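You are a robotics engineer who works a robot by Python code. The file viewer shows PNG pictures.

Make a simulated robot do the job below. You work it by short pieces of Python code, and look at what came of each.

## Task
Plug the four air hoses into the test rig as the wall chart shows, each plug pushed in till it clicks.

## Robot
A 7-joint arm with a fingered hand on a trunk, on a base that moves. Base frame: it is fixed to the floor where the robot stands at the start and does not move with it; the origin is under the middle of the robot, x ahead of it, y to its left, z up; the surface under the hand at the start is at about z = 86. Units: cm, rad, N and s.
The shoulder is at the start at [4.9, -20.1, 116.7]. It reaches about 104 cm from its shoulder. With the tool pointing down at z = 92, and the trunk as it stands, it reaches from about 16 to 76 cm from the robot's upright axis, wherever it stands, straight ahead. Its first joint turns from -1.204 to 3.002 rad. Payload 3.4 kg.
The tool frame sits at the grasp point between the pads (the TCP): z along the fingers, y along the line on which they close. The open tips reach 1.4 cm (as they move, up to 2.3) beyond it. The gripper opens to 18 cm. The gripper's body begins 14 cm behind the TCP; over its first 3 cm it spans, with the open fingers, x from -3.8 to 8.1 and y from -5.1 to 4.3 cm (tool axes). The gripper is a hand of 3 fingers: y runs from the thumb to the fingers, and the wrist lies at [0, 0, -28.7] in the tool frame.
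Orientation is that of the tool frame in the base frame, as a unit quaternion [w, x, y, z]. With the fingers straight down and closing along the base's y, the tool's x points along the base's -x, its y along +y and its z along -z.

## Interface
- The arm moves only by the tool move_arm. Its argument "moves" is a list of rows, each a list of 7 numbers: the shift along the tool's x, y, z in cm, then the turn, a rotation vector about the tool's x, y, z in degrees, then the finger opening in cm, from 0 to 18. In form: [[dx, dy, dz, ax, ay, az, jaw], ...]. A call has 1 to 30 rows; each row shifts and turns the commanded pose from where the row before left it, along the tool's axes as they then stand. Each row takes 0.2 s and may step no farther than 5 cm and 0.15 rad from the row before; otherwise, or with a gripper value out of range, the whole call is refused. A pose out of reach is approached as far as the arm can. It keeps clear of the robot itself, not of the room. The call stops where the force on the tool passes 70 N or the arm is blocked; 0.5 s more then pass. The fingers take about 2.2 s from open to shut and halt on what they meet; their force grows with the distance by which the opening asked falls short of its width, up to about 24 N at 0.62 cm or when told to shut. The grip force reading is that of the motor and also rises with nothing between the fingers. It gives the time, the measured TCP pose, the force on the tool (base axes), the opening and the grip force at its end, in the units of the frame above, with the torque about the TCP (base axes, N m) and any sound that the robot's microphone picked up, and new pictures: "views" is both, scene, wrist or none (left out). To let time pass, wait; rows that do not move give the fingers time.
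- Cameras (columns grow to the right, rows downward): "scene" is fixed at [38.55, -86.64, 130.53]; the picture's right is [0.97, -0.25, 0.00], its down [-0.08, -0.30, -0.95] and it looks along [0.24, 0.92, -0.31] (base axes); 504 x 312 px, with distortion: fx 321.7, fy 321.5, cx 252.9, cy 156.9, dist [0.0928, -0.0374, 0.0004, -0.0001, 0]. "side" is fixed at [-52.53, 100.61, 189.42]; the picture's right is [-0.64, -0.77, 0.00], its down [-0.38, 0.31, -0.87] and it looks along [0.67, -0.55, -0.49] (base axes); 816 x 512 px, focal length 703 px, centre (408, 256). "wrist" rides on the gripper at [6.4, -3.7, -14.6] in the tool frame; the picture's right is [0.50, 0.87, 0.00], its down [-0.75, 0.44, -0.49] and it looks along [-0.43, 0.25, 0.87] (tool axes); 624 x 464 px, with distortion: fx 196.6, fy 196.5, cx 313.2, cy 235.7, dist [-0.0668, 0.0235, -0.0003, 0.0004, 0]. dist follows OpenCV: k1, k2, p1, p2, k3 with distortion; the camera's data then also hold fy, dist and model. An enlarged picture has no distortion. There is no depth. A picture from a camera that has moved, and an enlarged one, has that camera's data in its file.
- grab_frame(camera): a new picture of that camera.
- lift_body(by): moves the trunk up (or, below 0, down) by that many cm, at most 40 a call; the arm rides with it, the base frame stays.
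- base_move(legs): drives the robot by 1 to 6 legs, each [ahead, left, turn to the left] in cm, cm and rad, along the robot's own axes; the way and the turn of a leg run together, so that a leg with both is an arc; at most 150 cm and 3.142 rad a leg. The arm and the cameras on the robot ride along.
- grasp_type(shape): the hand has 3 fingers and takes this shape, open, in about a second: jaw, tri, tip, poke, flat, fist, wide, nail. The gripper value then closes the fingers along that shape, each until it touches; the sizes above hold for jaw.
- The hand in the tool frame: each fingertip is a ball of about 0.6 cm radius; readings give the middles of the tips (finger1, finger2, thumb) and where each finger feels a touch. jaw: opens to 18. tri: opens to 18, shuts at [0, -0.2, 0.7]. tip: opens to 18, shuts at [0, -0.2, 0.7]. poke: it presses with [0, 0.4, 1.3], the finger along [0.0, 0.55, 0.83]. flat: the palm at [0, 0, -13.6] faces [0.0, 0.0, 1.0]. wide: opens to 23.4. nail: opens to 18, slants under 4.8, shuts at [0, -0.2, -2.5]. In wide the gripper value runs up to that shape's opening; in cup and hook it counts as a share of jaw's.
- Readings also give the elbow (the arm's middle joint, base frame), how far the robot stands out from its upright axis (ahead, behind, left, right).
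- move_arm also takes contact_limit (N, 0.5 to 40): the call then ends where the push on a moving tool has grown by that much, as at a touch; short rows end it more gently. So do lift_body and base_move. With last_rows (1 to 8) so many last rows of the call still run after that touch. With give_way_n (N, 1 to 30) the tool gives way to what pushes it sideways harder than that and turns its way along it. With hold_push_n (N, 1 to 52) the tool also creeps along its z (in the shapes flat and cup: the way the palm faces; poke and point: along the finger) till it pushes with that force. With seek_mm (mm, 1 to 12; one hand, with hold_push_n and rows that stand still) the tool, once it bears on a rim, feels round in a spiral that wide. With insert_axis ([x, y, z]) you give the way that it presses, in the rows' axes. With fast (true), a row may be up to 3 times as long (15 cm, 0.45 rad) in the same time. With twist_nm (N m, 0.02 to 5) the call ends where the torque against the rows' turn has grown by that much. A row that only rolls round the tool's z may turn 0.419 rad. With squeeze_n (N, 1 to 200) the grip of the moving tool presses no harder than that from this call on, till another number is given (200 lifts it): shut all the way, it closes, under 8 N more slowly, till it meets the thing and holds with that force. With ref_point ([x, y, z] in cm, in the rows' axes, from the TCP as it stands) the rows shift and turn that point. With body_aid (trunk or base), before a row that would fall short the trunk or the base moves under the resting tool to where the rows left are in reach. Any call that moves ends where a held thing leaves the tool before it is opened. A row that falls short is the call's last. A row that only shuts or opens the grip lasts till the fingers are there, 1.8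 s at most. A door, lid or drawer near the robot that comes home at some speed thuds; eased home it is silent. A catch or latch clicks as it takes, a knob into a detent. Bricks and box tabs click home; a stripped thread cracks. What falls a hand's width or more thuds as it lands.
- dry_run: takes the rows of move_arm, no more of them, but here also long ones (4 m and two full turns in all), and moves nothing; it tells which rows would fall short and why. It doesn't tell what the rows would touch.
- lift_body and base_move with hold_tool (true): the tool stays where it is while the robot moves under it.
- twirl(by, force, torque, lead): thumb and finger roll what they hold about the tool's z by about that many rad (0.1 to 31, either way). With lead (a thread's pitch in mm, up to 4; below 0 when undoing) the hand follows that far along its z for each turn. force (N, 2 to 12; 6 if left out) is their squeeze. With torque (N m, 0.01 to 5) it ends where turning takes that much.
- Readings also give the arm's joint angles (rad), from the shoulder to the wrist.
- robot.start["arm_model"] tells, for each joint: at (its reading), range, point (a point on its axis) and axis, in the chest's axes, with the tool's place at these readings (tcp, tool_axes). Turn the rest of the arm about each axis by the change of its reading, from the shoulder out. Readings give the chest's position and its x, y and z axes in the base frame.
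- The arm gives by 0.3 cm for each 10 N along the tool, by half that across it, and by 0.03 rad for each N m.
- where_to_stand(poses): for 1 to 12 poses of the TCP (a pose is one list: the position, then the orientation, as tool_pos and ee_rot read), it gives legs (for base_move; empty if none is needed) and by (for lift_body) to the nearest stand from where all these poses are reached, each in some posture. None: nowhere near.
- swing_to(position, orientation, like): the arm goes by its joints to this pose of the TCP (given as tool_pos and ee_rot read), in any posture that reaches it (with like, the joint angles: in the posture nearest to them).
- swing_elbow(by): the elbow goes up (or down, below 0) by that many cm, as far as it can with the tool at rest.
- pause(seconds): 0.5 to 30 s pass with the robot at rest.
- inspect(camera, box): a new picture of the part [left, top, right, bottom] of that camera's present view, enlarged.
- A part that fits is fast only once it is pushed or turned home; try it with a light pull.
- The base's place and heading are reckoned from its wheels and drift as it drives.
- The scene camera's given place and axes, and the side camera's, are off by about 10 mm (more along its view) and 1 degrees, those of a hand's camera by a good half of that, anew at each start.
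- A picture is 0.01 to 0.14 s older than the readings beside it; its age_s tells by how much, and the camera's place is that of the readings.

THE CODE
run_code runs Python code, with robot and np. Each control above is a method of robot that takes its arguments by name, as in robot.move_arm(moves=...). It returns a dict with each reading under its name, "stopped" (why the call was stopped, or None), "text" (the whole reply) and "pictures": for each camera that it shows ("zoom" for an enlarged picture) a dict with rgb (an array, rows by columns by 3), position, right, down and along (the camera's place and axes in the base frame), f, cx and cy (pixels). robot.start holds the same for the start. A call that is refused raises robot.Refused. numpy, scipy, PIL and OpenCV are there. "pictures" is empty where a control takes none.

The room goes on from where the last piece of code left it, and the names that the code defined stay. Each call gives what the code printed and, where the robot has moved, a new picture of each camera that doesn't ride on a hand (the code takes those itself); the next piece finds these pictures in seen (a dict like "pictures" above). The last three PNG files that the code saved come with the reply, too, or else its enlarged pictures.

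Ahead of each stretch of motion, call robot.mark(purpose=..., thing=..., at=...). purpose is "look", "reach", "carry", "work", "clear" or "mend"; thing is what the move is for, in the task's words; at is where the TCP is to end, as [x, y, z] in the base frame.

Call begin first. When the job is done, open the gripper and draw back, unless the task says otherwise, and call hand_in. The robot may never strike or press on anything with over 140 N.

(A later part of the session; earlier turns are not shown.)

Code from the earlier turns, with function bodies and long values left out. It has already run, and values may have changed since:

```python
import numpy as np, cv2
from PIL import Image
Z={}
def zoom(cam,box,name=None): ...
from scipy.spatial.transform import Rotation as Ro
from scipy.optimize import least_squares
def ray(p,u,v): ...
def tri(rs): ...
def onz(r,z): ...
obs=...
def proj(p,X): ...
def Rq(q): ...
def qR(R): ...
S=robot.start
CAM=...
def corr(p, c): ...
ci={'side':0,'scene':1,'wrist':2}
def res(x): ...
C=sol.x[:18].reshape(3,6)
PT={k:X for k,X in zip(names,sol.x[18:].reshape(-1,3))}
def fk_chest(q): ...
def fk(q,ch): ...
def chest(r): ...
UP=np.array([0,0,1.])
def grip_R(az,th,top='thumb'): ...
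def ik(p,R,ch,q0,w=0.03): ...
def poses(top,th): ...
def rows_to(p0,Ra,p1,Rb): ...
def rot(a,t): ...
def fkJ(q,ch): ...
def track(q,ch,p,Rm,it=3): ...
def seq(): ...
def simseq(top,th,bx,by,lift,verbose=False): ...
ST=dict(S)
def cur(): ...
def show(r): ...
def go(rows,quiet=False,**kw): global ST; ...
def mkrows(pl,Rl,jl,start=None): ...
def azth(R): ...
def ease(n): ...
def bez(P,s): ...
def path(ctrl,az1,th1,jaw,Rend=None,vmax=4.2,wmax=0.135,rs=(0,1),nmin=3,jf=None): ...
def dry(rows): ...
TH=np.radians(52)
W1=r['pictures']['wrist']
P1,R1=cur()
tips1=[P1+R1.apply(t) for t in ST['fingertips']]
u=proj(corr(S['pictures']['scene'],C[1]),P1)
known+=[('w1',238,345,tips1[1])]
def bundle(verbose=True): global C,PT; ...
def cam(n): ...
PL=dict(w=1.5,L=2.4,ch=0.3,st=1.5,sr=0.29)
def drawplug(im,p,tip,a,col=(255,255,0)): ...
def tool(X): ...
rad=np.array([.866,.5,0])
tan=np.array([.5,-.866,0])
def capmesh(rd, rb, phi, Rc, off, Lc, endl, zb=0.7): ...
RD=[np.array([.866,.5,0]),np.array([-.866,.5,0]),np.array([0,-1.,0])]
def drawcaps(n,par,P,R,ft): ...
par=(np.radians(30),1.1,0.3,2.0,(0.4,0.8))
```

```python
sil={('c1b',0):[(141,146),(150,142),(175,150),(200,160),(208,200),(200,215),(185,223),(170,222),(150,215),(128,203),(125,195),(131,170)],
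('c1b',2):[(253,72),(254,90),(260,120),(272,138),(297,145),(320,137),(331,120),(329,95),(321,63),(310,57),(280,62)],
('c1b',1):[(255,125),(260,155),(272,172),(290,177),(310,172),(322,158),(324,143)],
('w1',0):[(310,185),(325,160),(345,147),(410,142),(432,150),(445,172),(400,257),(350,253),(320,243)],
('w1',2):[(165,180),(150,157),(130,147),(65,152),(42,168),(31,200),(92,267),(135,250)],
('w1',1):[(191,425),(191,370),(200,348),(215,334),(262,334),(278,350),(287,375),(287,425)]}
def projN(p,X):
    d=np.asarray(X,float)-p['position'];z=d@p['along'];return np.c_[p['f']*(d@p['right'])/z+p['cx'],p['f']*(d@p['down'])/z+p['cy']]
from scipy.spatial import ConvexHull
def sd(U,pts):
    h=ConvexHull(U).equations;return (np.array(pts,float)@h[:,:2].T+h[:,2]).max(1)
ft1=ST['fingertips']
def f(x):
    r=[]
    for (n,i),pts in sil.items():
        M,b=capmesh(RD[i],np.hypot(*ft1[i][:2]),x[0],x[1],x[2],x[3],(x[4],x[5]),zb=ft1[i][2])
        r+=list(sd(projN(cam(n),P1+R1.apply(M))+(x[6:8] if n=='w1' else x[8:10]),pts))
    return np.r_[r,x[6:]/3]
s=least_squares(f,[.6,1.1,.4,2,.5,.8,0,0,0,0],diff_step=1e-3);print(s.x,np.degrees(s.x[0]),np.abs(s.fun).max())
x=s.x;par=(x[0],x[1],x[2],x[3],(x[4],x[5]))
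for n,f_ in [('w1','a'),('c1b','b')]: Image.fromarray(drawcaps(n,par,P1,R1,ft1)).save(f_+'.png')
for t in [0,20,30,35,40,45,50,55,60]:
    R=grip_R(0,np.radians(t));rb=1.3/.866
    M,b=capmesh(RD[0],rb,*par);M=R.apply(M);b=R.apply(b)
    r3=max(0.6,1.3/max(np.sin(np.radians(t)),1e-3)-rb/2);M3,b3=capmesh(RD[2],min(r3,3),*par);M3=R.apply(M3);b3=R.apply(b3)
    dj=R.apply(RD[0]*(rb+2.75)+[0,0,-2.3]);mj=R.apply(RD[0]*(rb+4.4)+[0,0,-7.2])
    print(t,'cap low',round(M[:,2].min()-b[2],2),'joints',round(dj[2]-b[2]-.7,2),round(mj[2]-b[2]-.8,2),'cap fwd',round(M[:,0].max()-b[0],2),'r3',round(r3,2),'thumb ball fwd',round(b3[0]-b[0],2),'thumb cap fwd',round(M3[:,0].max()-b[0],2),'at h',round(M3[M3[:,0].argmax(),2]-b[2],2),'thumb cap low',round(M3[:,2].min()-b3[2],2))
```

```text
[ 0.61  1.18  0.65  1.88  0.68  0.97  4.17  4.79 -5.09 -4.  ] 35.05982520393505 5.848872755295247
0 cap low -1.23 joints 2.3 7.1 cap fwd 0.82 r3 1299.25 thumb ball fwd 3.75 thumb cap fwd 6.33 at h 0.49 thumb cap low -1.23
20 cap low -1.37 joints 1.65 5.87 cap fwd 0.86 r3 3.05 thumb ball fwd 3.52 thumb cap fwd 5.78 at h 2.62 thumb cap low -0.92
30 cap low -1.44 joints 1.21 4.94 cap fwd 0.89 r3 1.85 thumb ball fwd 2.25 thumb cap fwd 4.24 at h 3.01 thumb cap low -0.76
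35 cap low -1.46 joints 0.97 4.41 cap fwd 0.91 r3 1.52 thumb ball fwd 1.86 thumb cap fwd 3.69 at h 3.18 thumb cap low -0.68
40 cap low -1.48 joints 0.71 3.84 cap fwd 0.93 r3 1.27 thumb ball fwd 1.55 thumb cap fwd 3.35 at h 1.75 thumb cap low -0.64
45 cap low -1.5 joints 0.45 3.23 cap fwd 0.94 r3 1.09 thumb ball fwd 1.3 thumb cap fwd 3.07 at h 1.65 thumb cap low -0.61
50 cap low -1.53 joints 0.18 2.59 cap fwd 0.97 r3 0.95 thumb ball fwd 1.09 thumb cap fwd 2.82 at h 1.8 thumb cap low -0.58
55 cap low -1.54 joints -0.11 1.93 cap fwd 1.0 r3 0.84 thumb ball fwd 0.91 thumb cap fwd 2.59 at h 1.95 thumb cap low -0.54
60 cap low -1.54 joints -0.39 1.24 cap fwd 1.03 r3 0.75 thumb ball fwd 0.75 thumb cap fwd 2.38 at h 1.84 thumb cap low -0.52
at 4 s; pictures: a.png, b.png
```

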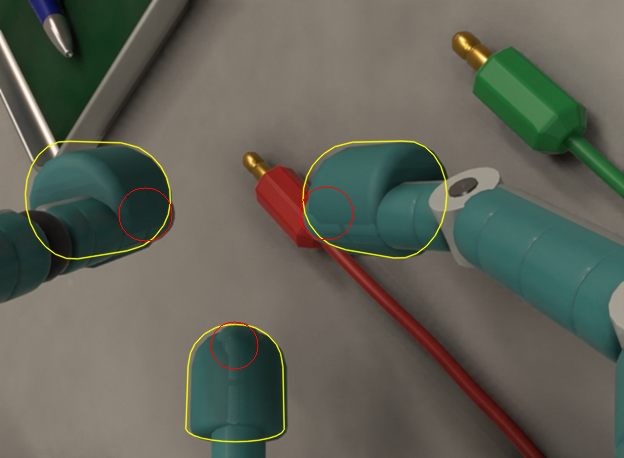

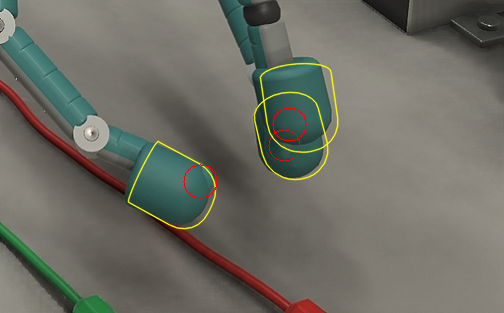

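```python
PL=dict(w=1.4,L=2.2,ch=0.35,st=1.55,sr=0.29,rr=0.35)
def plugpts(tip,a,roll=0,D=None,oct=True):
    D=D or PL;a=a/np.linalg.norm(a);s=np.cross(UP,a);s/=np.linalg.norm(s);u=np.cross(a,s)
    def ring(c,r,n): t=(np.arange(n)+.5)*2*np.pi/n+roll;return c+r*(np.outer(np.cos(t),s)+np.outer(np.sin(t),u))
    f=tip-a*D['st'];rr=D['w']/2/np.cos(np.pi/8)
    B=np.vstack([ring(f,rr-.1,8),ring(f-a*.1,rr,8),ring(f-a*D['L'],rr,8),ring(f-a*(D['L']+D['ch']),D['rr'],8)])
    T=np.vstack([ring(f,D['sr'],16)]+[ring(tip-a*D['sr']*(1-np.sin(t)),D['sr']*np.cos(t),16) for t in np.linspace(0,1.5,5)])
    return B,T
def drawplug(im,p,tip,a,roll=0,col=(255,255,0)):
    B,T=plugpts(tip,a,roll)
    for M in (B,T): cv2.polylines(im,[np.round(cv2.convexHull(projN(p,M).astype(np.float32))[:,0]*16).astype(np.int32)],True,col,1,cv2.LINE_AA,4)
def masks(rgb,c):
    h=cv2.cvtColor(cv2.GaussianBlur(rgb,(0,0),0.8),cv2.COLOR_RGB2HSV_FULL).astype(float);H=h[...,0]*360/256;Sa=h[...,1]/255;V=h[...,2]
    brass=(H>22)&(H<62)&(Sa>.45)&(V>25)
    teal=(H>160)&(H<200)&(Sa>.25)
    m={'r':((H<18)|(H>340))&(Sa>.48),'g':(H>95)&(H<155)&(Sa>.38),'b':(H>205)&(H<245)&(Sa>.4)}.get(c)
    if m is None: m=(Sa<.2)&(V>np.median(V[Sa<.25])*1.13)
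    return m&(V>15),brass,teal
def outline(p,c,tip,a,marg=0.35):
    m,br,teal=masks(p['rgb'],c);B,T=plugpts(tip,a);ppc=p['f']/((tip-p['position'])@p['along'])
    M=cv2.morphologyEx((m|br).astype(np.uint8),cv2.MORPH_CLOSE,np.ones((3,3),np.uint8))
    cs,_=cv2.findContours(M,cv2.RETR_EXTERNAL,cv2.CHAIN_APPROX_NONE)
    cs=[k[:,0] for k in cs if len(k)>20]
    if not cs: return np.zeros((0,2)),ppc
    P=np.vstack(cs);dt=cv2.distanceTransform((~teal).astype(np.uint8),cv2.DIST_L2,3)
    P=P[(dt[P[:,1],P[:,0]]>max(4,.1*ppc))&(P.min(1)>1)&(P[:,0]<M.shape[1]-2)&(P[:,1]<M.shape[0]-2)]
    d=np.minimum(sd(projN(p,B),P),sd(projN(p,T),P));P=P[np.abs(d)<marg*ppc]
    a=a/np.linalg.norm(a);Hs=np.vstack([tip-a*t+0.33*v for t in (4.1,6) for v in np.vstack([np.eye(3),-np.eye(3)])])
    P=P[sd(projN(p,Hs),P)>0]
    return P[::max(1,len(P)//120)].astype(float),ppc
def dirv(az,el=0): return np.array([np.cos(az)*np.cos(el),np.sin(az)*np.cos(el),np.sin(el)])
def silres(p,P,ppc,tip,a,roll=0,D=None,sh=(0,0)):
    B,T=plugpts(tip,a,roll,D);return (np.minimum(sd(projN(p,B)+sh,P),sd(projN(p,T)+sh,P))+0.5)/ppc
views=['w1g','cD','c1','s1'];tip=PT['g2tip'];a=tip-PT['g2b']
O=[outline(cam(n),'g',tip,a) for n in views];print([len(o[0]) for o in O])
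def f(x):
    D=dict(zip(['w','L','ch','st','sr','rr'],x[4:10]));r=[]
    for i,(n,(P,ppc)) in enumerate(zip(views,O)): r+=list(silres(cam(n),P,ppc,x[:3],dirv(x[3]),0,D,x[10+2*i:12+2*i]*ppc)/0.03)
    return np.r_[r,x[10:]/0.02]
s=least_squares(f,np.r_[tip,np.arctan2(a[1],a[0]),1.4,2.2,.35,1.55,.29,.35,np.zeros(8)],loss='soft_l1');print(s.x,np.degrees(s.x[3]))
PL=dict(zip(['w','L','ch','st','sr','rr'],s.x[4:10]))
im=Z['w1g']['rgb'].copy();drawplug(im,cam('w1g'),s.x[:3],dirv(s.x[3]))
for u in O[0][0]: cv2.circle(im,(int(u[0]),int(u[1])),1,(255,0,255),-1)
Image.fromarray(im).save('a.png')
```

```text
[144, 207, 100, 136]
[ 61.39 -37.27  86.58  -1.36   1.34   2.29   1.06   1.51   0.29   0.12  -0.01  -0.01  -0.02  -0.01  -0.03  -0.01  -0.01   0.01] -78.10286391649268
at 4 s; pictures: a.png
```

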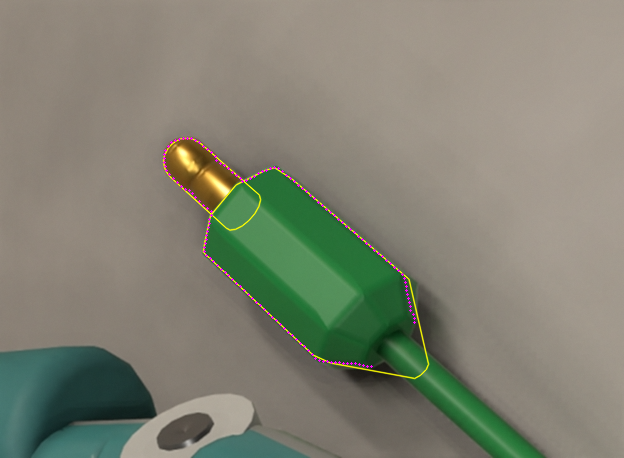

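```python
PL.update(ch=0.3,rr=0.42)
def fitplug(views,c,tip,az,el=0,zfix=None,free_el=False,out=None,roll=0,marg=(0.5,0.25)):
    x=np.r_[tip,az,el,roll,np.zeros(2*len(views))]
    for mg in marg:
        O=[outline(cam(n),c,x[:3],dirv(x[3],x[4]),mg) for n in views]
        def f(x):
            r=[]
            for i,(n,(P,ppc)) in enumerate(zip(views,O)):
                if len(P): r+=list(silres(cam(n),P,ppc,x[:3],dirv(x[3],x[4]),x[5],None,x[6+2*i:8+2*i]*ppc)/0.03/np.sqrt(max(1,len(P)/25)))
                r+=list(x[6+2*i:8+2*i]/(0.03 if CAM[n]=='wrist' else 0.1))
            r+=[(x[4]-el)/(0.5 if free_el else 0.005),(x[5]-roll)/0.2]
            if zfix: r+=[(x[2]-zfix)/0.04]
            return np.array(r)
        s=least_squares(f,x,loss='soft_l1');x=s.x
    print('tip',x[:3],'az,el,roll',np.degrees(x[3:6]),'shifts',x[6:],'n',[len(o[0]) for o in O],'cost',round(s.cost,1))
    if out:
        ims=[]
        for i,n in enumerate(views):
            p=cam(n);im=Z[n]['rgb'].copy();ppc=O[i][1];p['cx']+=x[6+2*i]*ppc;p['cy']+=x[7+2*i]*ppc
            drawplug(im,p,x[:3],dirv(x[3],x[4]),x[5])
            u=proj(p,x[:3]-2*dirv(x[3],x[4]));h=4*ppc;k=400/(2*h)
            ims.append(cv2.warpAffine(im,np.array([[k,0,200-k*u[0]],[0,k,200-k*u[1]]]),(400,400),flags=cv2.INTER_CUBIC))
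        Image.fromarray(np.hstack(ims)).save(out+'.png')
    return x[:3],x[3],x[4]
a=PT['r2tip']-PT['r2b']
tip,az,_=fitplug(['w1','cD','c1','sE'],'r',PT['r2tip'],np.arctan2(a[1],a[0]),zfix=86.58,out='a')
RB=1.47
def graspTCP(tip,az,th,back=1.7,dz=0.0):
    R=grip_R(az,th);pinch=tip-dirv(az)*(PL['st']+back)+UP*dz
    return pinch-R.apply([0,RB/2,0.7]),R
G,RG=graspTCP(tip,az,TH);print(G,cur()[0])
```

```text
tip [ 68.76 -39.26  86.61] az,el,roll [-73.41  -0.15   9.85] shifts [-0.01  0.01 -0.02  0.02 -0.04  0.   -0.06  0.04] n [178, 231, 109, 97] cost 74.0
[ 67.82 -36.09  87.62] [ 66.59 -32.8   92.53]
at 4 s; pictures: a.png
```

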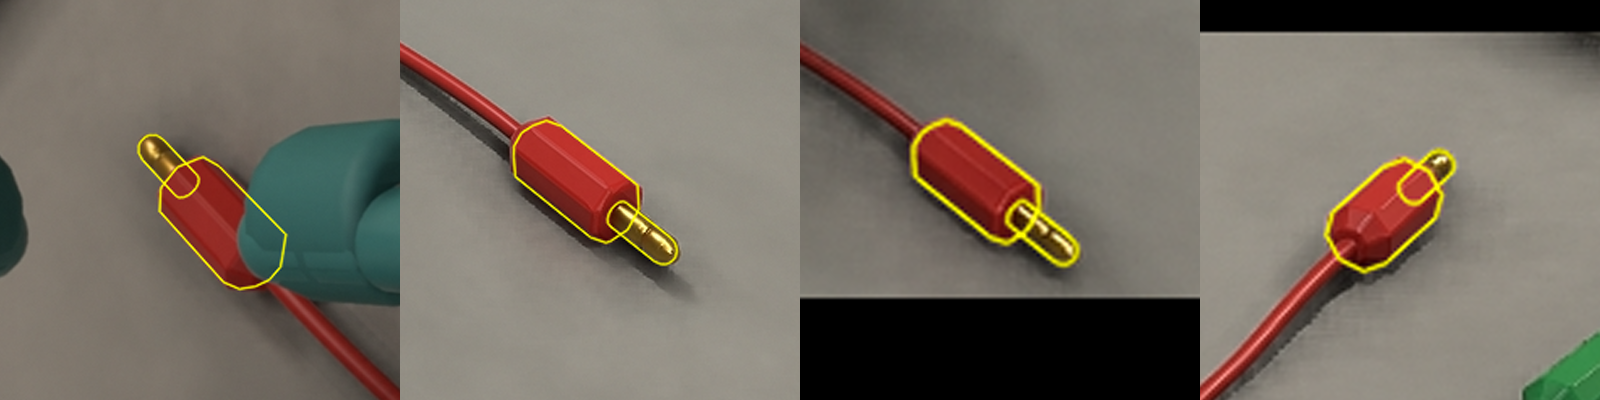

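```python
G,RG=graspTCP(tip,az,TH,dz=0.1)
robot.mark(purpose='reach',thing='red hose plug (right end)',at=[float(x) for x in G])
rows=path([G+[0,0,3.0],G+[0,0,1.5],G],az,TH,2.9,vmax=1.3,rs=(0,.6));print(len(rows))
r=go(rows,contact_limit=2.5)
P,R=cur();print([P+R.apply(t) for t in ST['fingertips']],G,np.degrees((RG.inv()*R).as_rotvec()))
def look(name,X=None,hw=4.5,cams=('wrist','scene','side')):
    P,R=cur();X=P if X is None else X;ims=[]
    for c in cams:
        p=robot.grab_frame(camera=c)['pictures'][c];q=corr(p,C[ci[c]]);u=proj(q,X);H,W=p['rgb'].shape[:2]
        h=hw*q['f']/((X-q['position'])@q['along']);h=max(h,H/12)
        box=[max(0,u[0]-h),max(0,u[1]-h),min(W,u[0]+h),min(H,u[1]+h)]
        z=robot.inspect(camera=c,box=[int(round(b)) for b in box])['pictures']['zoom'];Z[name+c]=z;CAM[name+c]=c
        q=cam(name+c);u=proj(q,X);h=hw*q['f']/((X-q['position'])@q['along']);k=270/h
        ims.append(cv2.warpAffine(z['rgb'],np.array([[k,0,270-k*u[0]],[0,k,270-k*u[1]]]),(540,540),flags=cv2.INTER_CUBIC))
    Image.fromarray(np.hstack(ims)).save('look.png');return [name+c for c in cams]
look('t1',tip-2*dirv(az))
```

```text
7
time_s: 7.7
tool_pos: [67.8, -35.98, 88.05]
ee_rot: [0.064, -0.131, 0.889, -0.434]
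contact_force: [-0.5, -1.3, 1.1]
torque: [0.04, 0.01, 0.03]
finger_gap: 2.79
finger_force: 0.0
fingertips: [[1.79, 1.04, 0.78], [-1.81, 1.0, 0.59], [0.05, -2.1, 0.68]]
touch: [[1.55, 1.33, 1.47], [-1.59, 1.23, 1.53], -]
joint angles: [1.92, 0.494, -2.185, 1.384, -2.028, 1.634, 2.182]
elbow: [39.35, -35.87, 124.04]
joints allow a turn about the tool's z of: [0.873, -5.236]
stopped in row 7: the force on the tool changed by as much as was asked; the commanded pose now lies on the row's line, as far along as the tool got
[array([ 66.08, -36.47,  86.75]), array([ 69.49, -35.31,  86.9 ]), array([ 68.28, -37.74,  89.29])] [ 67.82 -36.09  87.72] [ 0.04 -0.15 -0.11]
at 8 s; pictures: scene, side, look.png
```

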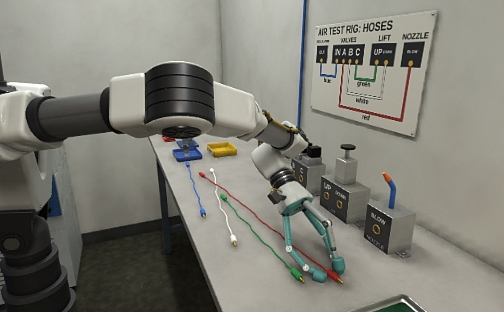

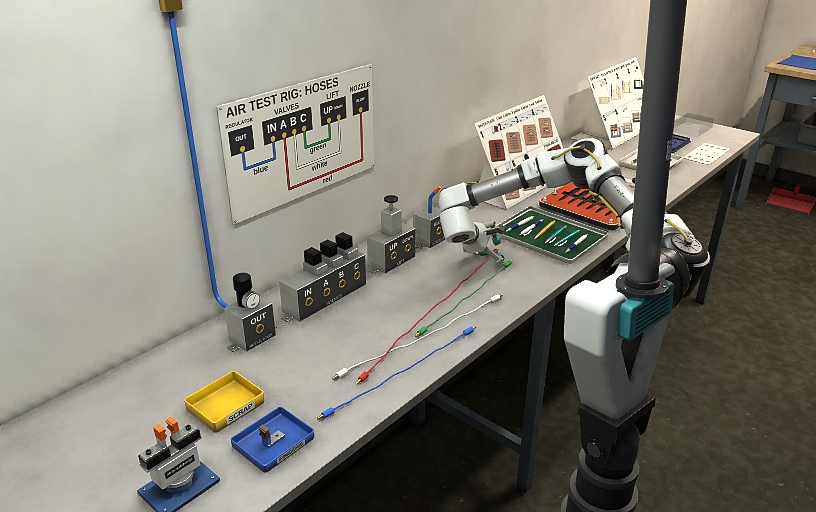

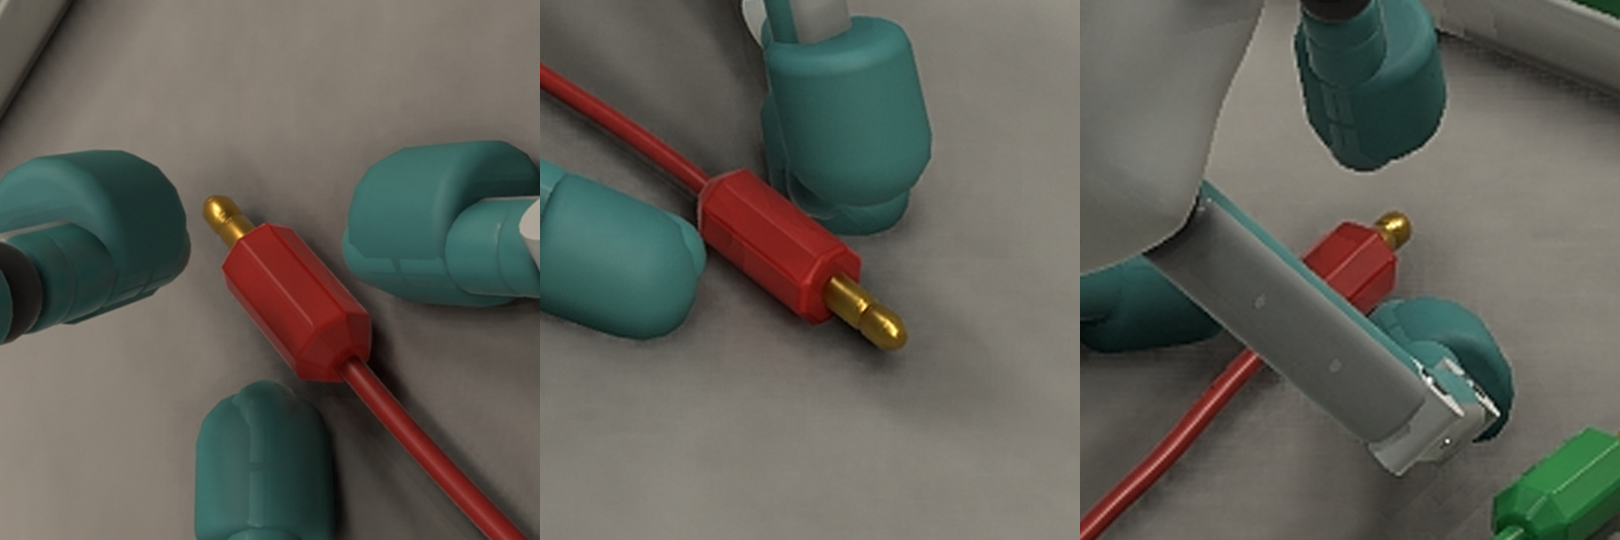

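```python
V=['t1wrist','t1scene','t1side']
tip,az,_=fitplug(V,'r',tip,az,out='a')
P,R=cur();ims=[]
for n in V[:2]:
    im=drawcaps(n,(np.radians(35),1.15,0.5,1.9,(0.55,0.9)),P,R,ST['fingertips'])
    for t in ST['touch'][:2]:
        u=proj(cam(n),P+R.apply(t));cv2.circle(im,(int(u[0]),int(u[1])),3,(0,255,255),-1)
    ims.append(im)
Image.fromarray(ims[0]).save('b.png');Image.fromarray(ims[1]).save('c.png')
a=dirv(az);s_=np.cross(UP,a)
for t in ST['fingertips']: X=P+R.apply(t)-tip;print(np.array([X@a,X@s_,X[2]]))
```

```text
tip [ 68.4  -38.84  87.08] az,el,roll [-72.76   0.    20.  ] shifts [-0.    0.    0.32  0.46 -0.05  0.17] n [127, 140, 59] cost 121.8
[-2.95 -1.52 -0.33]
[-3.05  2.08 -0.18]
[-1.09  0.21  2.21]
at 8 s; pictures: a.png, b.png, c.png
```

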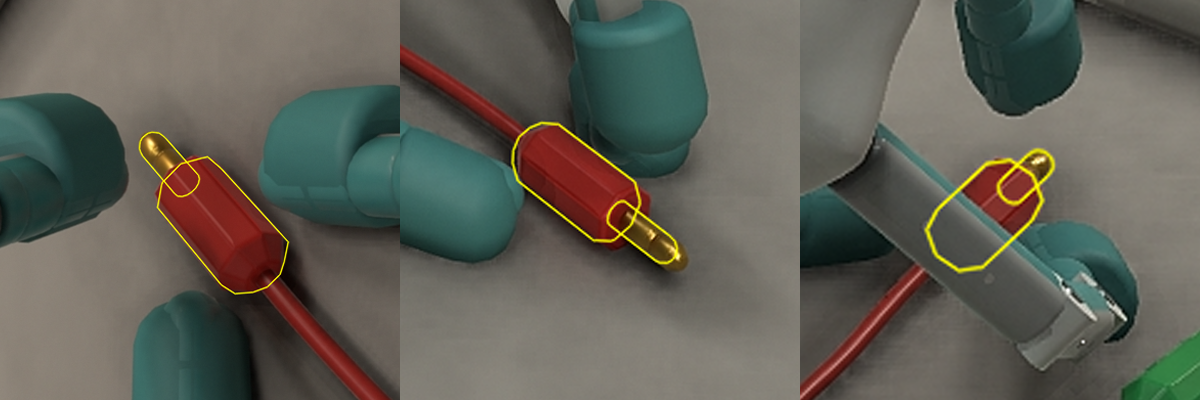

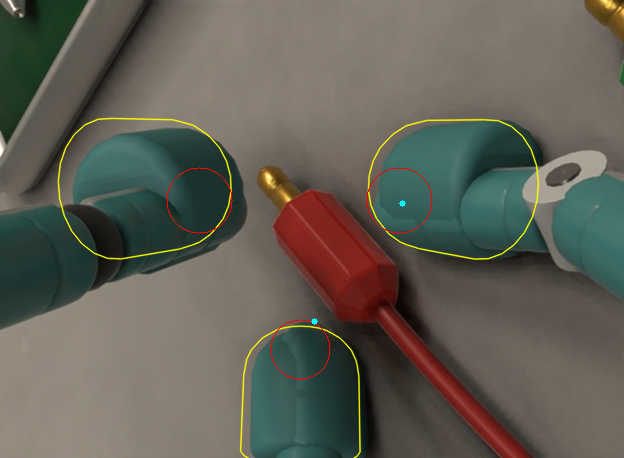

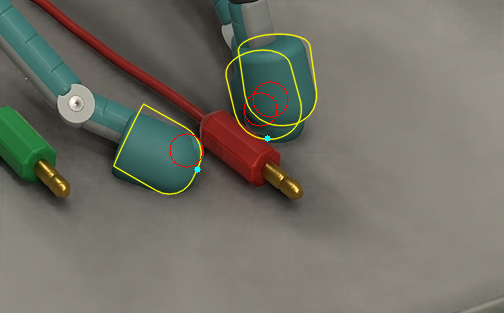

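```python
im=Z['t1wrist']['rgb'].copy();Pn,ppc=outline(cam('t1wrist'),'r',PT['r2tip'],PT['r2tip']-PT['r2b'],0.5)
for u in Pn: cv2.circle(im,(int(u[0]),int(u[1])),1,(255,255,0),-1)
drawplug(im,cam('t1wrist'),PT['r2tip'],PT['r2tip']-PT['r2b'],col=(0,255,255))
Image.fromarray(im).save('a.png')
Z['t1w2']=zoom('wrist',[272,190,352,270],'b');CAM['t1w2']='wrist'
for t in ST['fingertips']:
    X=P+R.apply(t);p=cam('t1w2');print(proj(p,X),p['f']*.6/((X-p['position'])@p['along']))
print(robot.pause.__doc__)
```

```text
[417.23 131.48] 39.8016432810915
[296.04 310.78] 36.780513812576494
[178.07 128.79] 40.112411755305494
None
at 8 s; pictures: a.png, b.png
```

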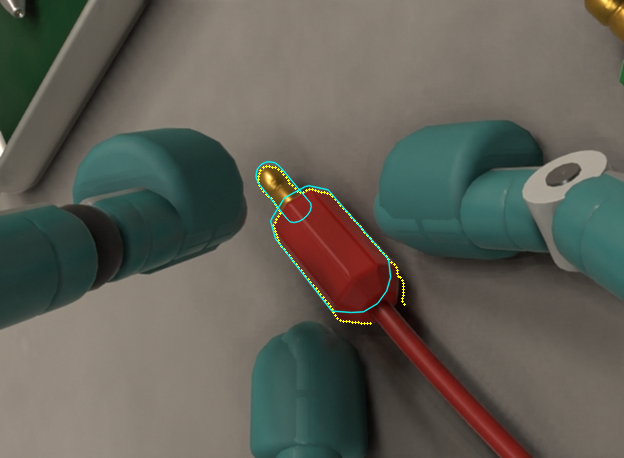

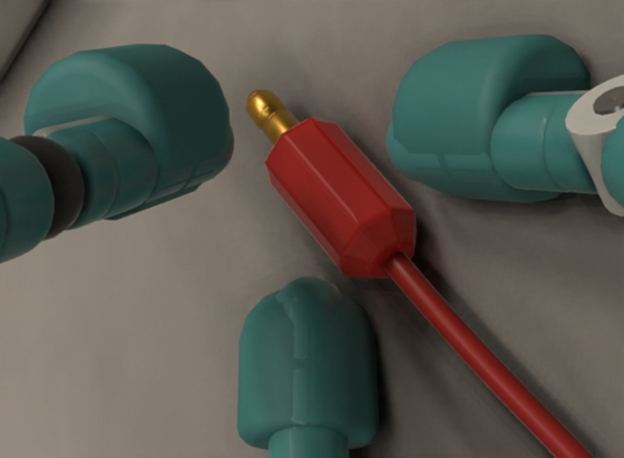

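```python
tp=[P+R.apply(t) for t in [[1.8,1.03,.7],[-1.8,1.03,.7],[0,-2.08,.7]]]
known+=[('t1w2',427,140,tp[0]),('t1w2',303,314,tp[1]),('t1w2',194,140,tp[2]),('t1scene',186,159,tp[0])]
obs['r2tip']+=[('t1w2',254,92),('t1scene',300,194)]
import inspect as _i
ZAX=86.77
def bundle(verbose=True,only=None):
    global C,PT
    names=list(obs);X0=np.array([PT[k] if k in PT else tri([ray(Z[n],u,v) for n,u,v in obs[k]])[0] for k in names])
    used=set([n for k in names for n,_,_ in obs[k]]+[k[0] for k in known])
    def res(x):
        C=x[:18].reshape(3,6);X=x[18:].reshape(-1,3);r=[]
        PP={n:corr(Z[n],C[ci[CAM[n]]]) for n in used}
        for k,Xk in zip(names,X):
            for n,u,v in obs[k]:
                s=1.2 if k[0].isupper() else 2.0
                if CAM[n]=='wrist': s=np.hypot(s,0.05*Z[n]['f']/np.linalg.norm(Xk-Z[n]['position']))
                r+=list((proj(PP[n],Xk)-[u,v])/s)
        for n,u,v,Xk in known: r+=list((proj(PP[n],Xk)-[u,v])/(3.5 if CAM[n]=='wrist' else 4))
        for i,s in enumerate([1,1,.55]):
            r+=list(C[i,:3]/(np.array([.7,.7,1.2])*s))+list(C[i,3:]/(0.012*s))
        zb=np.array([X[names.index(k),2] for k in names if k.endswith('b') and len(k)==3]);r+=list((zb-zb.mean())/0.05)+[(zb.mean()-ZAX-.07)/0.08]
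        zp=X[:8,2]; r+=list((zp-zp.mean())/0.03)
        return np.array(r)
    sol=least_squares(res,np.r_[C.ravel(),X0.ravel()])
    C=sol.x[:18].reshape(3,6);PT={k:X for k,X in zip(names,sol.x[18:].reshape(-1,3))}
    print(np.c_[C[:,:3],np.degrees(C[:,3:])],sol.cost)
    if verbose:
        for k in (only or names): print(k,PT[k],np.array([np.linalg.norm(proj(cam(n),PT[k])-[u,v]) for n,u,v in obs[k]]).round(1))
        print([ (n,(proj(cam(n),X)-[u,v]).round(0)) for n,u,v,X in known])
bundle(only=['OUT','A','C','BLOW','r2tip','r2b','g2tip','g2b'])
def masks(rgb,c):
    h=cv2.cvtColor(cv2.GaussianBlur(rgb,(0,0),0.8),cv2.COLOR_RGB2HSV_FULL).astype(float);H=h[...,0]*360/256;Sa=h[...,1]/255;V=h[...,2]
    brass=(H>22)&(H<62)&(Sa>.5)&(V>35)
    teal=(H>160)&(H<200)&(Sa>.25)
    m={'r':((H<18)|(H>340))&(Sa>.58)&(V>45),'g':(H>95)&(H<155)&(Sa>.42)&(V>30),'b':(H>205)&(H<245)&(Sa>.45)&(V>40)}.get(c)
    if m is None: m=(Sa<.2)&(V>np.median(V[Sa<.25])*1.13)
    return m,brass,teal
views=['t1w2','cD','t1scene','sE'];tip=PT['r2tip'];a=tip-PT['r2b']
O=[outline(cam(n),'r',tip,a,.4) for n in views];print([len(o[0]) for o in O])
def f(x):
    D=dict(zip(['w','L','ch','st','sr','rr'],x[4:10]));r=[]
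    for i,(n,(Pq,ppc)) in enumerate(zip(views,O)): r+=list(silres(cam(n),Pq,ppc,x[:3],dirv(x[3]),0,D,x[10+2*i:12+2*i]*ppc)/0.03/2)
    return np.r_[r,x[10:]/0.04,(x[6]-.35)/.03,(x[9]-.42)/.03]
s=least_squares(f,np.r_[tip,np.arctan2(a[1],a[0]),1.4,2.3,.35,1.5,.29,.42,np.zeros(8)],loss='soft_l1');print(s.x,np.degrees(s.x[3]))
PL=dict(zip(['w','L','ch','st','sr','rr'],s.x[4:10]))
tip,az,_=fitplug(views,'r',s.x[:3],s.x[3],out='a',marg=(.25,))
a=dirv(az);s_=np.cross(UP,a)
for X in tp: X=X-tip;print(np.array([X@a,X@s_,X[2]]))
```

```text
[[ 0.6   0.32  1.01 -0.2   0.97  0.2 ]
 [-0.21 -0.3  -0.53 -0.12 -0.26  0.08]
 [-0.07 -0.35 -0.68 -0.63  0.45 -0.43]] 24.991236359687857
OUT [73.67 37.78 90.57] [0.1 0.3 0.3]
A [76.71 16.54 90.58] [0.1 0.6 0.7]
C [78.21  5.65 90.57] [0.3 0.1 0.6]
BLOW [ 83.04 -28.43  90.58] [0.4 0.5 2.8 2.3 0.4]
r2tip [ 68.65 -39.31  86.87] [1.1 1.1 1.8 1.2 1.8 0.7 1. ]
r2b [ 67.85 -36.63  86.89] [0.9 0.6 1.3]
g2tip [ 61.28 -37.35  86.85] [1.1 0.5 1.8 1.4 0.4 0.6]
g2b [ 60.7  -34.6   86.88] [1.  1.1 1.5 1.4 0.8]
[('sH', array([-3., -2.])), ('sH', array([2., 0.])), ('sH', array([-1., -0.])), ('cH', array([-1.,  2.])), ('cH', array([-0.,  1.])), ('wF', array([7., 0.])), ('w1', array([2., 3.])), ('t1w2', array([-3., -0.])), ('t1w2', array([ 2., -2.])), ('t1w2', array([-6., -2.])), ('t1scene', array([ 1., -6.]))]
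[148, 231, 213, 97]
[ 68.68 -39.25  86.81  -1.28   1.34   2.34   0.36   1.51   0.29   0.43  -0.     0.    -0.01  -0.01  -0.     0.    -0.01  -0.01] -73.36017499352273
tip [ 68.69 -39.24  86.8 ] az,el,roll [-73.12  -0.14   1.7 ] shifts [-0.   -0.   -0.01 -0.01 -0.   -0.   -0.   -0.02] n [149, 231, 213, 95] cost 50.8
[-3.47 -1.71  0.01]
[-3.46  1.89  0.01]
[-1.55  0.09  2.46]
at 8 s; pictures: a.png
```

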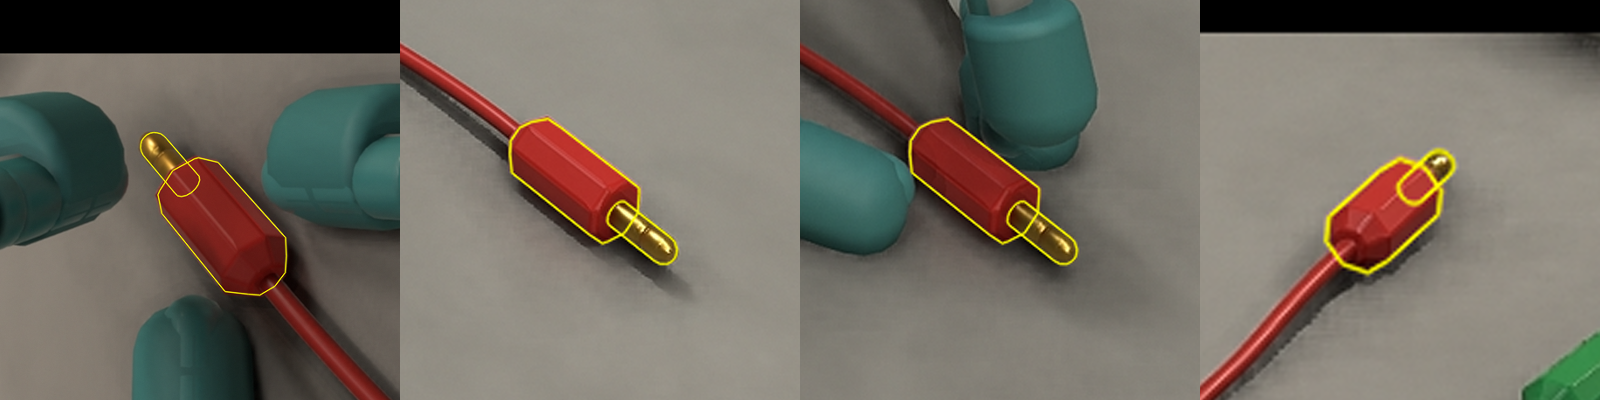

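```python
def wrow(d,j,R=None):
    R=R or cur()[1];return list(R.inv().apply(d))+[0,0,0,j]
robot.mark(purpose='reach',thing='red hose plug (right end)',at=[float(x) for x in P-[0,0,.17]])
r=go([wrow(-UP*.08+s_*-0.05+a*0.05,2.1),wrow(-UP*.1,2.1),wrow([0,0,0],0)])
V=look('t2',tip-2*dirv(az))
tip2,az2,el2=fitplug(V,'r',tip,az,free_el=True,out='a')
```

```text
time_s: 8.9
tool_pos: [67.77, -36.06, 87.94]
ee_rot: [0.065, -0.131, 0.889, -0.434]
contact_force: [0.5, 0.5, 4.4]
torque: [-0.01, 0.0, -0.02]
finger_gap: 1.67
finger_force: 0.1
fingertips: [[0.75, -0.27, 0.35], [-0.67, -0.13, 0.39], [-0.02, -0.06, -0.03]]
joint angles: [1.92, 0.497, -2.187, 1.389, -2.03, 1.632, 2.185]
elbow: [39.38, -36.17, 123.51]
joints allow a turn about the tool's z of: [0.873, -5.236]
tip [ 68.73 -39.35  86.85] az,el,roll [-71.56   0.82   6.58] shifts [-0.01  0.    0.01  0.06  0.    0.  ] n [118, 141, 0] cost 29.9
at 9 s; pictures: scene, side, look.png, a.png
```

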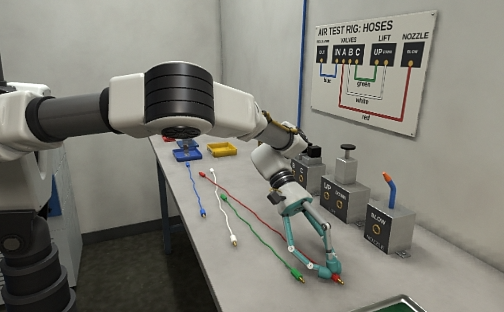

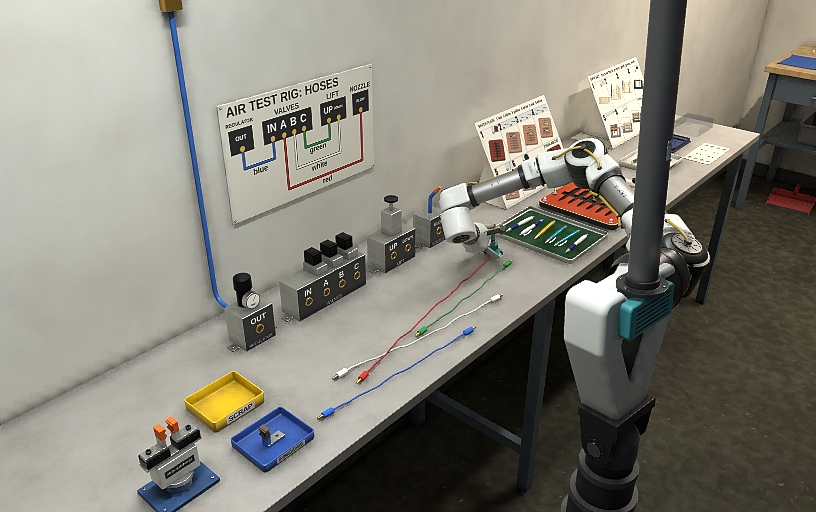

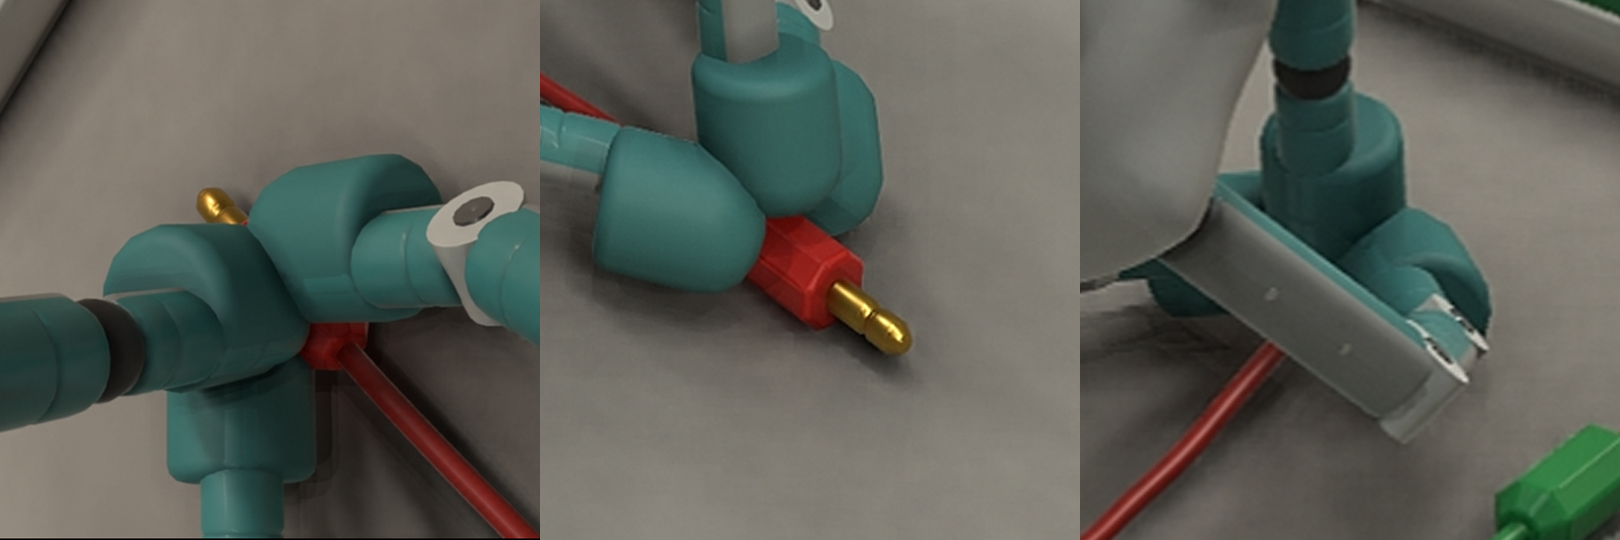

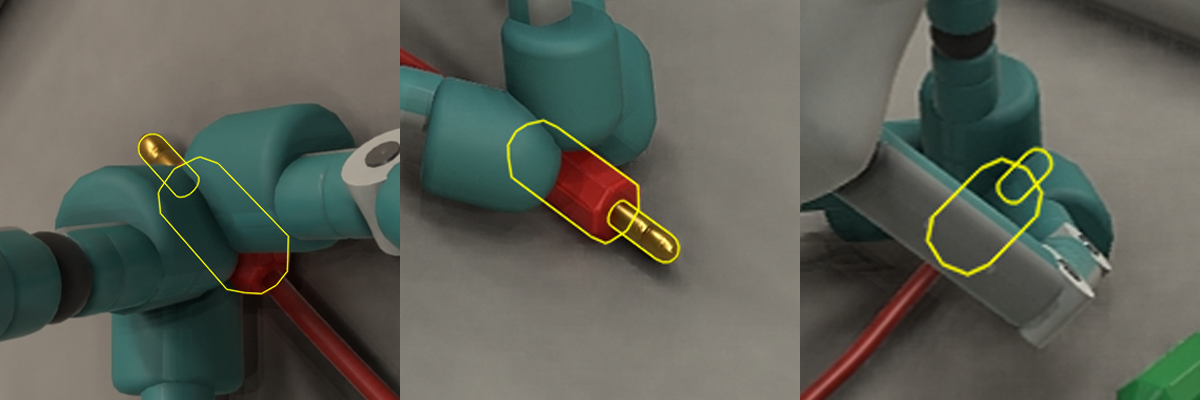

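```python
print({k:v for k,v in ST.items() if k not in('pictures','text')})
r=robot.pause(seconds=0.5);ST=r;show(r)
P,R=cur()
u=proj(corr(S['pictures']['scene'],C[1]),P);Z['x1']=zoom('scene',[u[0]-65,u[1]-70,u[0]+35,u[1]+20],'a');CAM['x1']='scene'
Image.fromarray(robot.grab_frame(camera='wrist')['pictures']['wrist']['rgb']).save('b.png')
```

```text
{'stopped': None, 'time_s': 8.9, 'tool_pos': [67.77, -36.06, 87.94], 'ee_rot': [0.065, -0.131, 0.889, -0.434], 'contact_force': [0.5, 0.5, 4.4], 'torque': [-0.01, 0.0, -0.02], 'finger_gap': 1.67, 'finger_force': 0.1, 'shape': 'jaw', 'fingertips': [[0.75, -0.27, 0.35], [-0.67, -0.13, 0.39], [-0.02, -0.06, -0.03]], 'joint angles': [1.92, 0.497, -2.187, 1.389, -2.03, 1.632, 2.185], 'elbow': [39.38, -36.17, 123.51], "joints allow a turn about the tool's z of": [0.873, -5.236], 'trunk travel left (down, up)': [-27.6, 26.6], 'robot x, y, heading': [0.09, 0.1, 0.001], 'stands out': [71.7, 25.5, 23.5, 45.3], 'chest position': [3.37, -0.49, 116.96], 'chest axes': [[0.9951, 0.0004, -0.0985], [0.0, 1.0, 0.0035], [0.0985, -0.0035, 0.9951]]}
time_s: 9.4
tool_pos: [67.74, -36.04, 87.98]
ee_rot: [0.067, -0.131, 0.888, -0.436]
contact_force: [0.1, 0.1, 3.2]
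mean force: [-0.48, 0.22, 3.83]
torque: [-0.03, -0.01, -0.03]
finger_gap: 1.24
finger_force: 18.9
fingertips: [[0.91, 0.01, 0.7], [-0.87, 0.14, 0.71], [0.02, -1.57, 0.6]]
touch: [[0.59, 0.29, 1.11], [-0.65, 0.45, 1.0], -]
joint angles: [1.92, 0.497, -2.187, 1.389, -2.03, 1.634, 2.185]
elbow: [39.38, -36.17, 123.51]
at 10 s; pictures: scene, side, a.png, b.png
```

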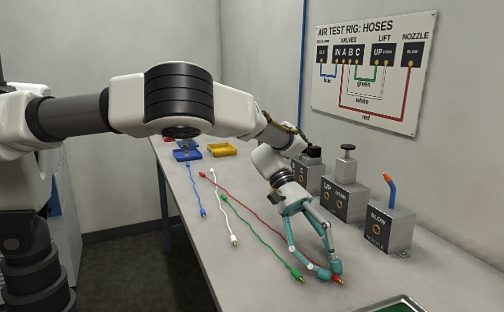

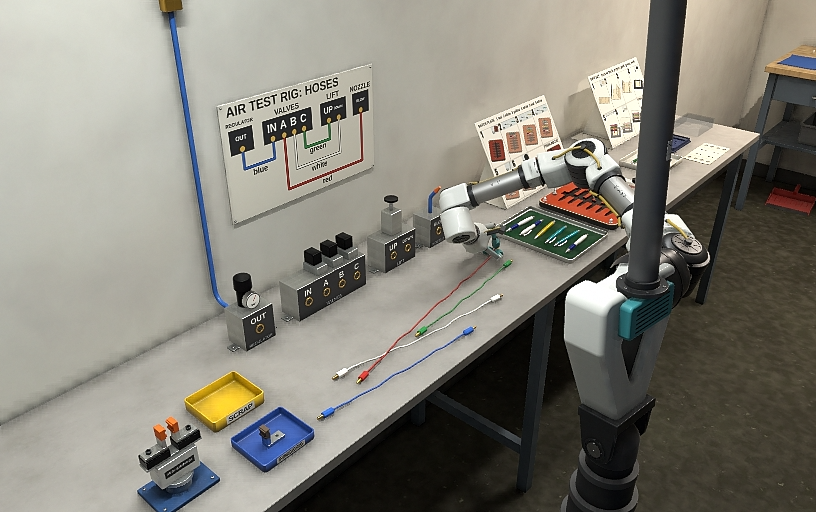

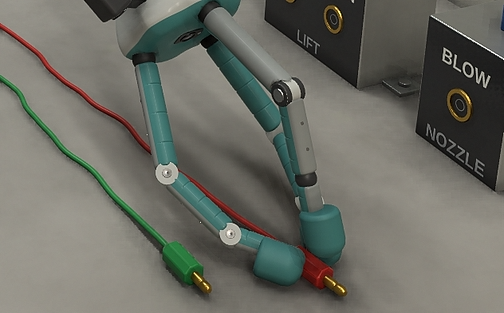

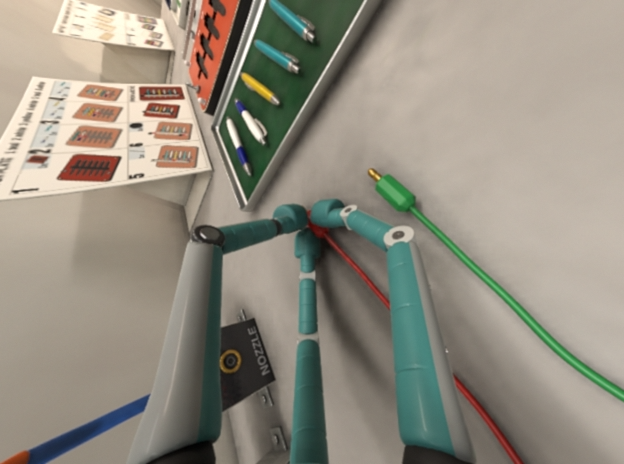

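```python
for i in range(3):
    r=robot.pause(seconds=0.5);ST=r;print(r['time_s'],r['finger_gap'],r['finger_force'],r['fingertips'],r.get('touch'),r['mean force'],r['tool_pos'])
V=look('t3',tip-2*dirv(az))
tip2,az2,el2=fitplug(V[:2],'r',tip,az,free_el=True,out='a')
```

```text
10.1 0.65 14.8 [[-0.59, -1.69, -0.33], [-0.07, -0.66, 0.22], [-0.01, 0.84, -0.43]] None [0.12, -0.42, 7.27] [67.79, -36.09, 88.3]
10.7 0.08 5.2 [[-0.04, -1.43, 0.31], [-0.47, -0.46, 0.64], [0.04, 0.58, 0.02]] [None, None, [0.08, 0.01, 0.13]] [-0.93, 1.35, 12.04] [67.77, -35.77, 88.05]
11.2 0.0 4.4 [[-0.04, -1.43, 0.31], [-0.46, -0.44, 0.67], [0.02, 0.38, 0.0]] [None, None, [0.08, 0.05, 0.17]] [-1.89, 2.69, 11.35] [67.77, -35.75, 88.05]
tip [ 68.27 -39.97  87.32] az,el,roll [-72.86   0.58   4.95] shifts [ 0. -0.  0.  0.] n [0, 183] cost 2.8
at 11 s; pictures: scene, side, look.png, a.png
```

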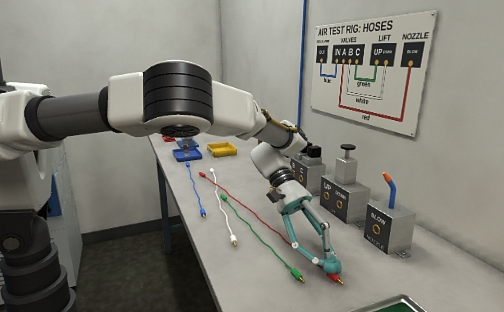

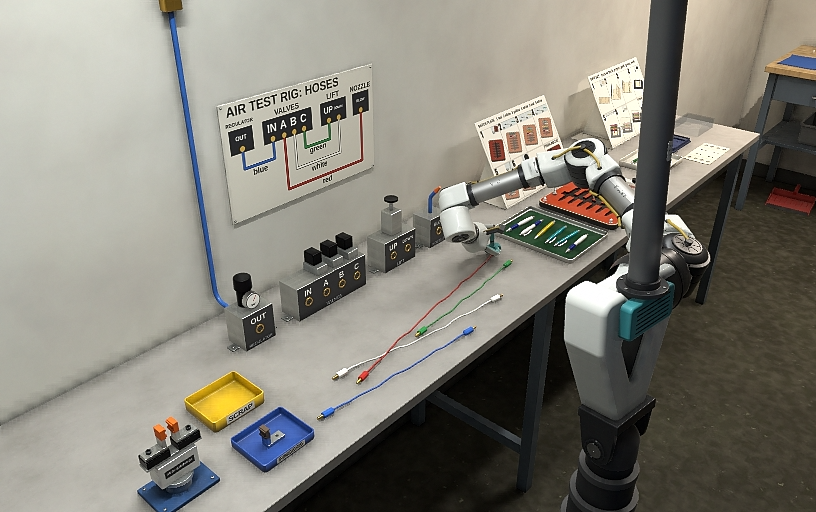

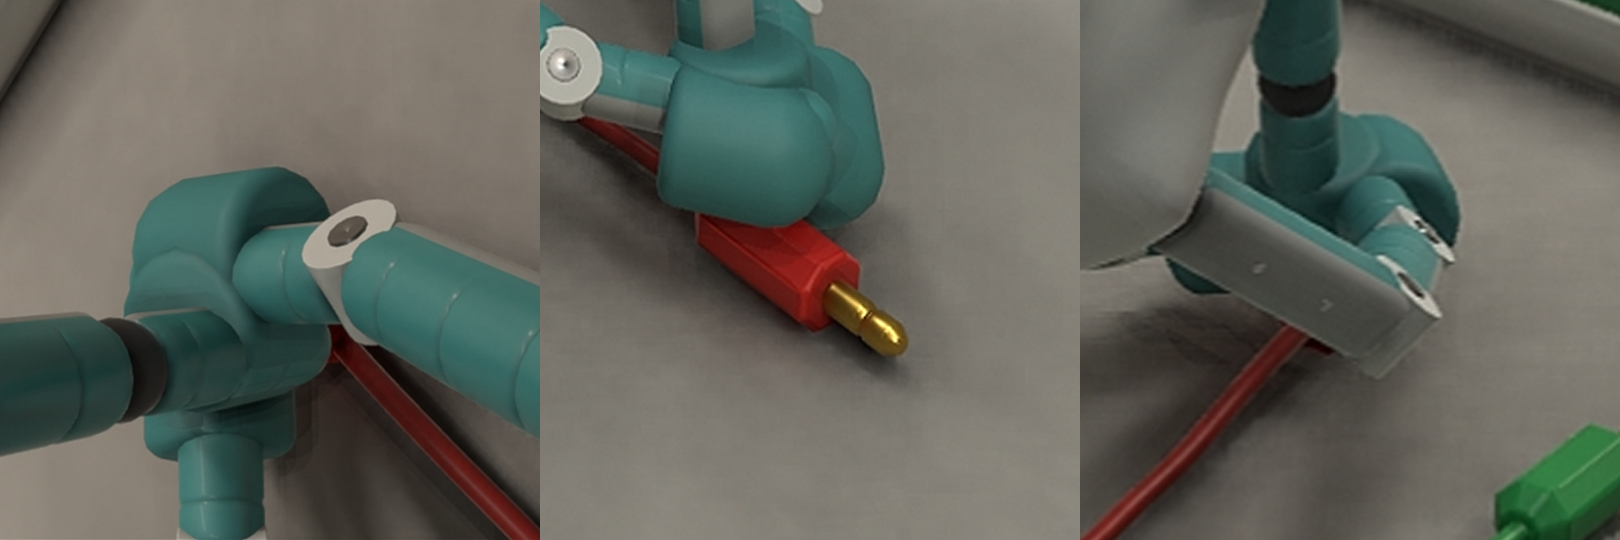

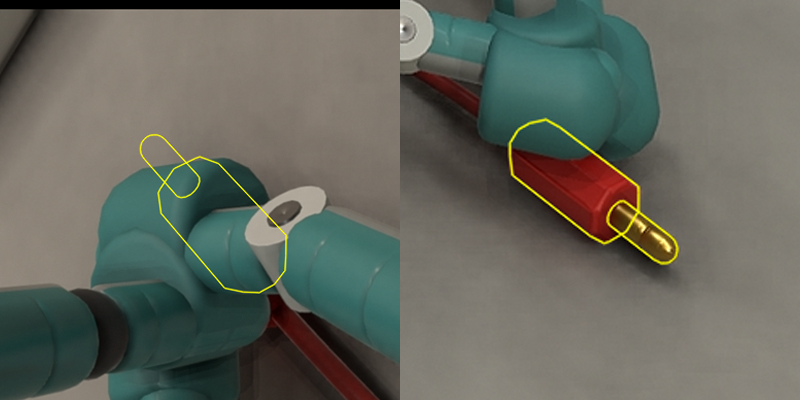

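```python
def GR(az,th,ro): return grip_R(az,th)*Ro.from_rotvec([0,0,-ro])
def atr(R):
    z=R.apply([0,0,1]);az=np.arctan2(z[1],z[0]);th=np.arccos(-z[2]);ro=-(grip_R(az,th).inv()*R).as_rotvec()[2]
    return np.array([az,th,ro if ro>-1 else ro+2*np.pi])
def path(ctrl,o1,jaw,vmax=4.2,wmax=0.135,rs=(0,1),nmin=3,jf=None,start=None):
    """Bezier from the present pose through ctrl; azimuth, tilt and roll change over the share rs of the way"""
    p0,Ra=start or cur();o0=atr(Ra);o1=np.array(o1,float)
    for n in range(nmin,91):
        ss=ease(n);pl=[bez([p0]+list(ctrl),s) for s in ss]
        u=np.clip((ss-rs[0])/(rs[1]-rs[0]),0,1);Rl=[GR(*(o0+(o1-o0)*s)) for s in u]
        rows=np.array(mkrows(pl,Rl,[jaw if jf is None else jf(s) for s in ss],start=(p0,Ra)))
        if np.linalg.norm(rows[:,:3],axis=1).max()<vmax and np.radians(np.linalg.norm(rows[:,3:6],axis=1).max())<wmax: break
    return rows
RO=np.radians(121);TH=np.radians(50)
def graspTCP(tip,az,th=None,ro=None,back=1.8,dz=0.0,rb=1.45):
    R=GR(az,th or TH,ro or RO);pinch=tip-dirv(az)*(PL['st']+back)+UP*dz
    return pinch-R.apply((RD[1]+RD[2])*rb/2+[0,0,.7]),R
G,RG=graspTCP(tip,az);P,R=cur();print(np.degrees(atr(R)),G)
H=G+UP*3.2
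robot.mark(purpose='mend',thing='red hose plug (right end)',at=[float(x) for x in H])
rows=[wrow(UP*.5,3.0),wrow(UP*1.2,3.0),wrow(UP*1.2,3.0)]
rows+=list(path([H],[az,TH,RO],3.0,start=(P+UP*2.9,R),wmax=0.148))
r=go(rows);print(np.degrees(atr(cur()[1])),H)
V=look('t4',tip-2*dirv(az))
tip,az,_=fitplug(V,'r',tip,az,zfix=86.8,out='a')
```

```text
[-73.12  52.16  -0.12] [ 67.72 -36.    87.81]
time_s: 16.0
tool_pos: [67.81, -36.43, 90.62]
ee_rot: [0.333, 0.845, -0.328, 0.259]
contact_force: [0.5, 0.4, -1.3]
torque: [0.02, -0.02, -0.01]
finger_gap: 3.02
finger_force: 0.0
fingertips: [[1.83, 1.13, 0.71], [-1.75, 1.14, 0.72], [-0.1, -2.14, 0.72]]
joint angles: [1.983, 0.517, -2.203, 1.396, -1.965, 1.62, 0.026]
elbow: [38.16, -36.6, 126.35]
joints allow a turn about the tool's z of: [3.142, -2.967]
[-73.34  49.92 120.91] [ 67.72 -36.    91.01]
tip [ 68.84 -39.66  86.79] az,el,roll [-72.81  -0.06  -8.43] shifts [ 0.   -0.01 -0.13  0.06  0.02  0.17] n [176, 122, 73] cost 163.4
at 16 s; pictures: scene, side, look.png, a.png
```

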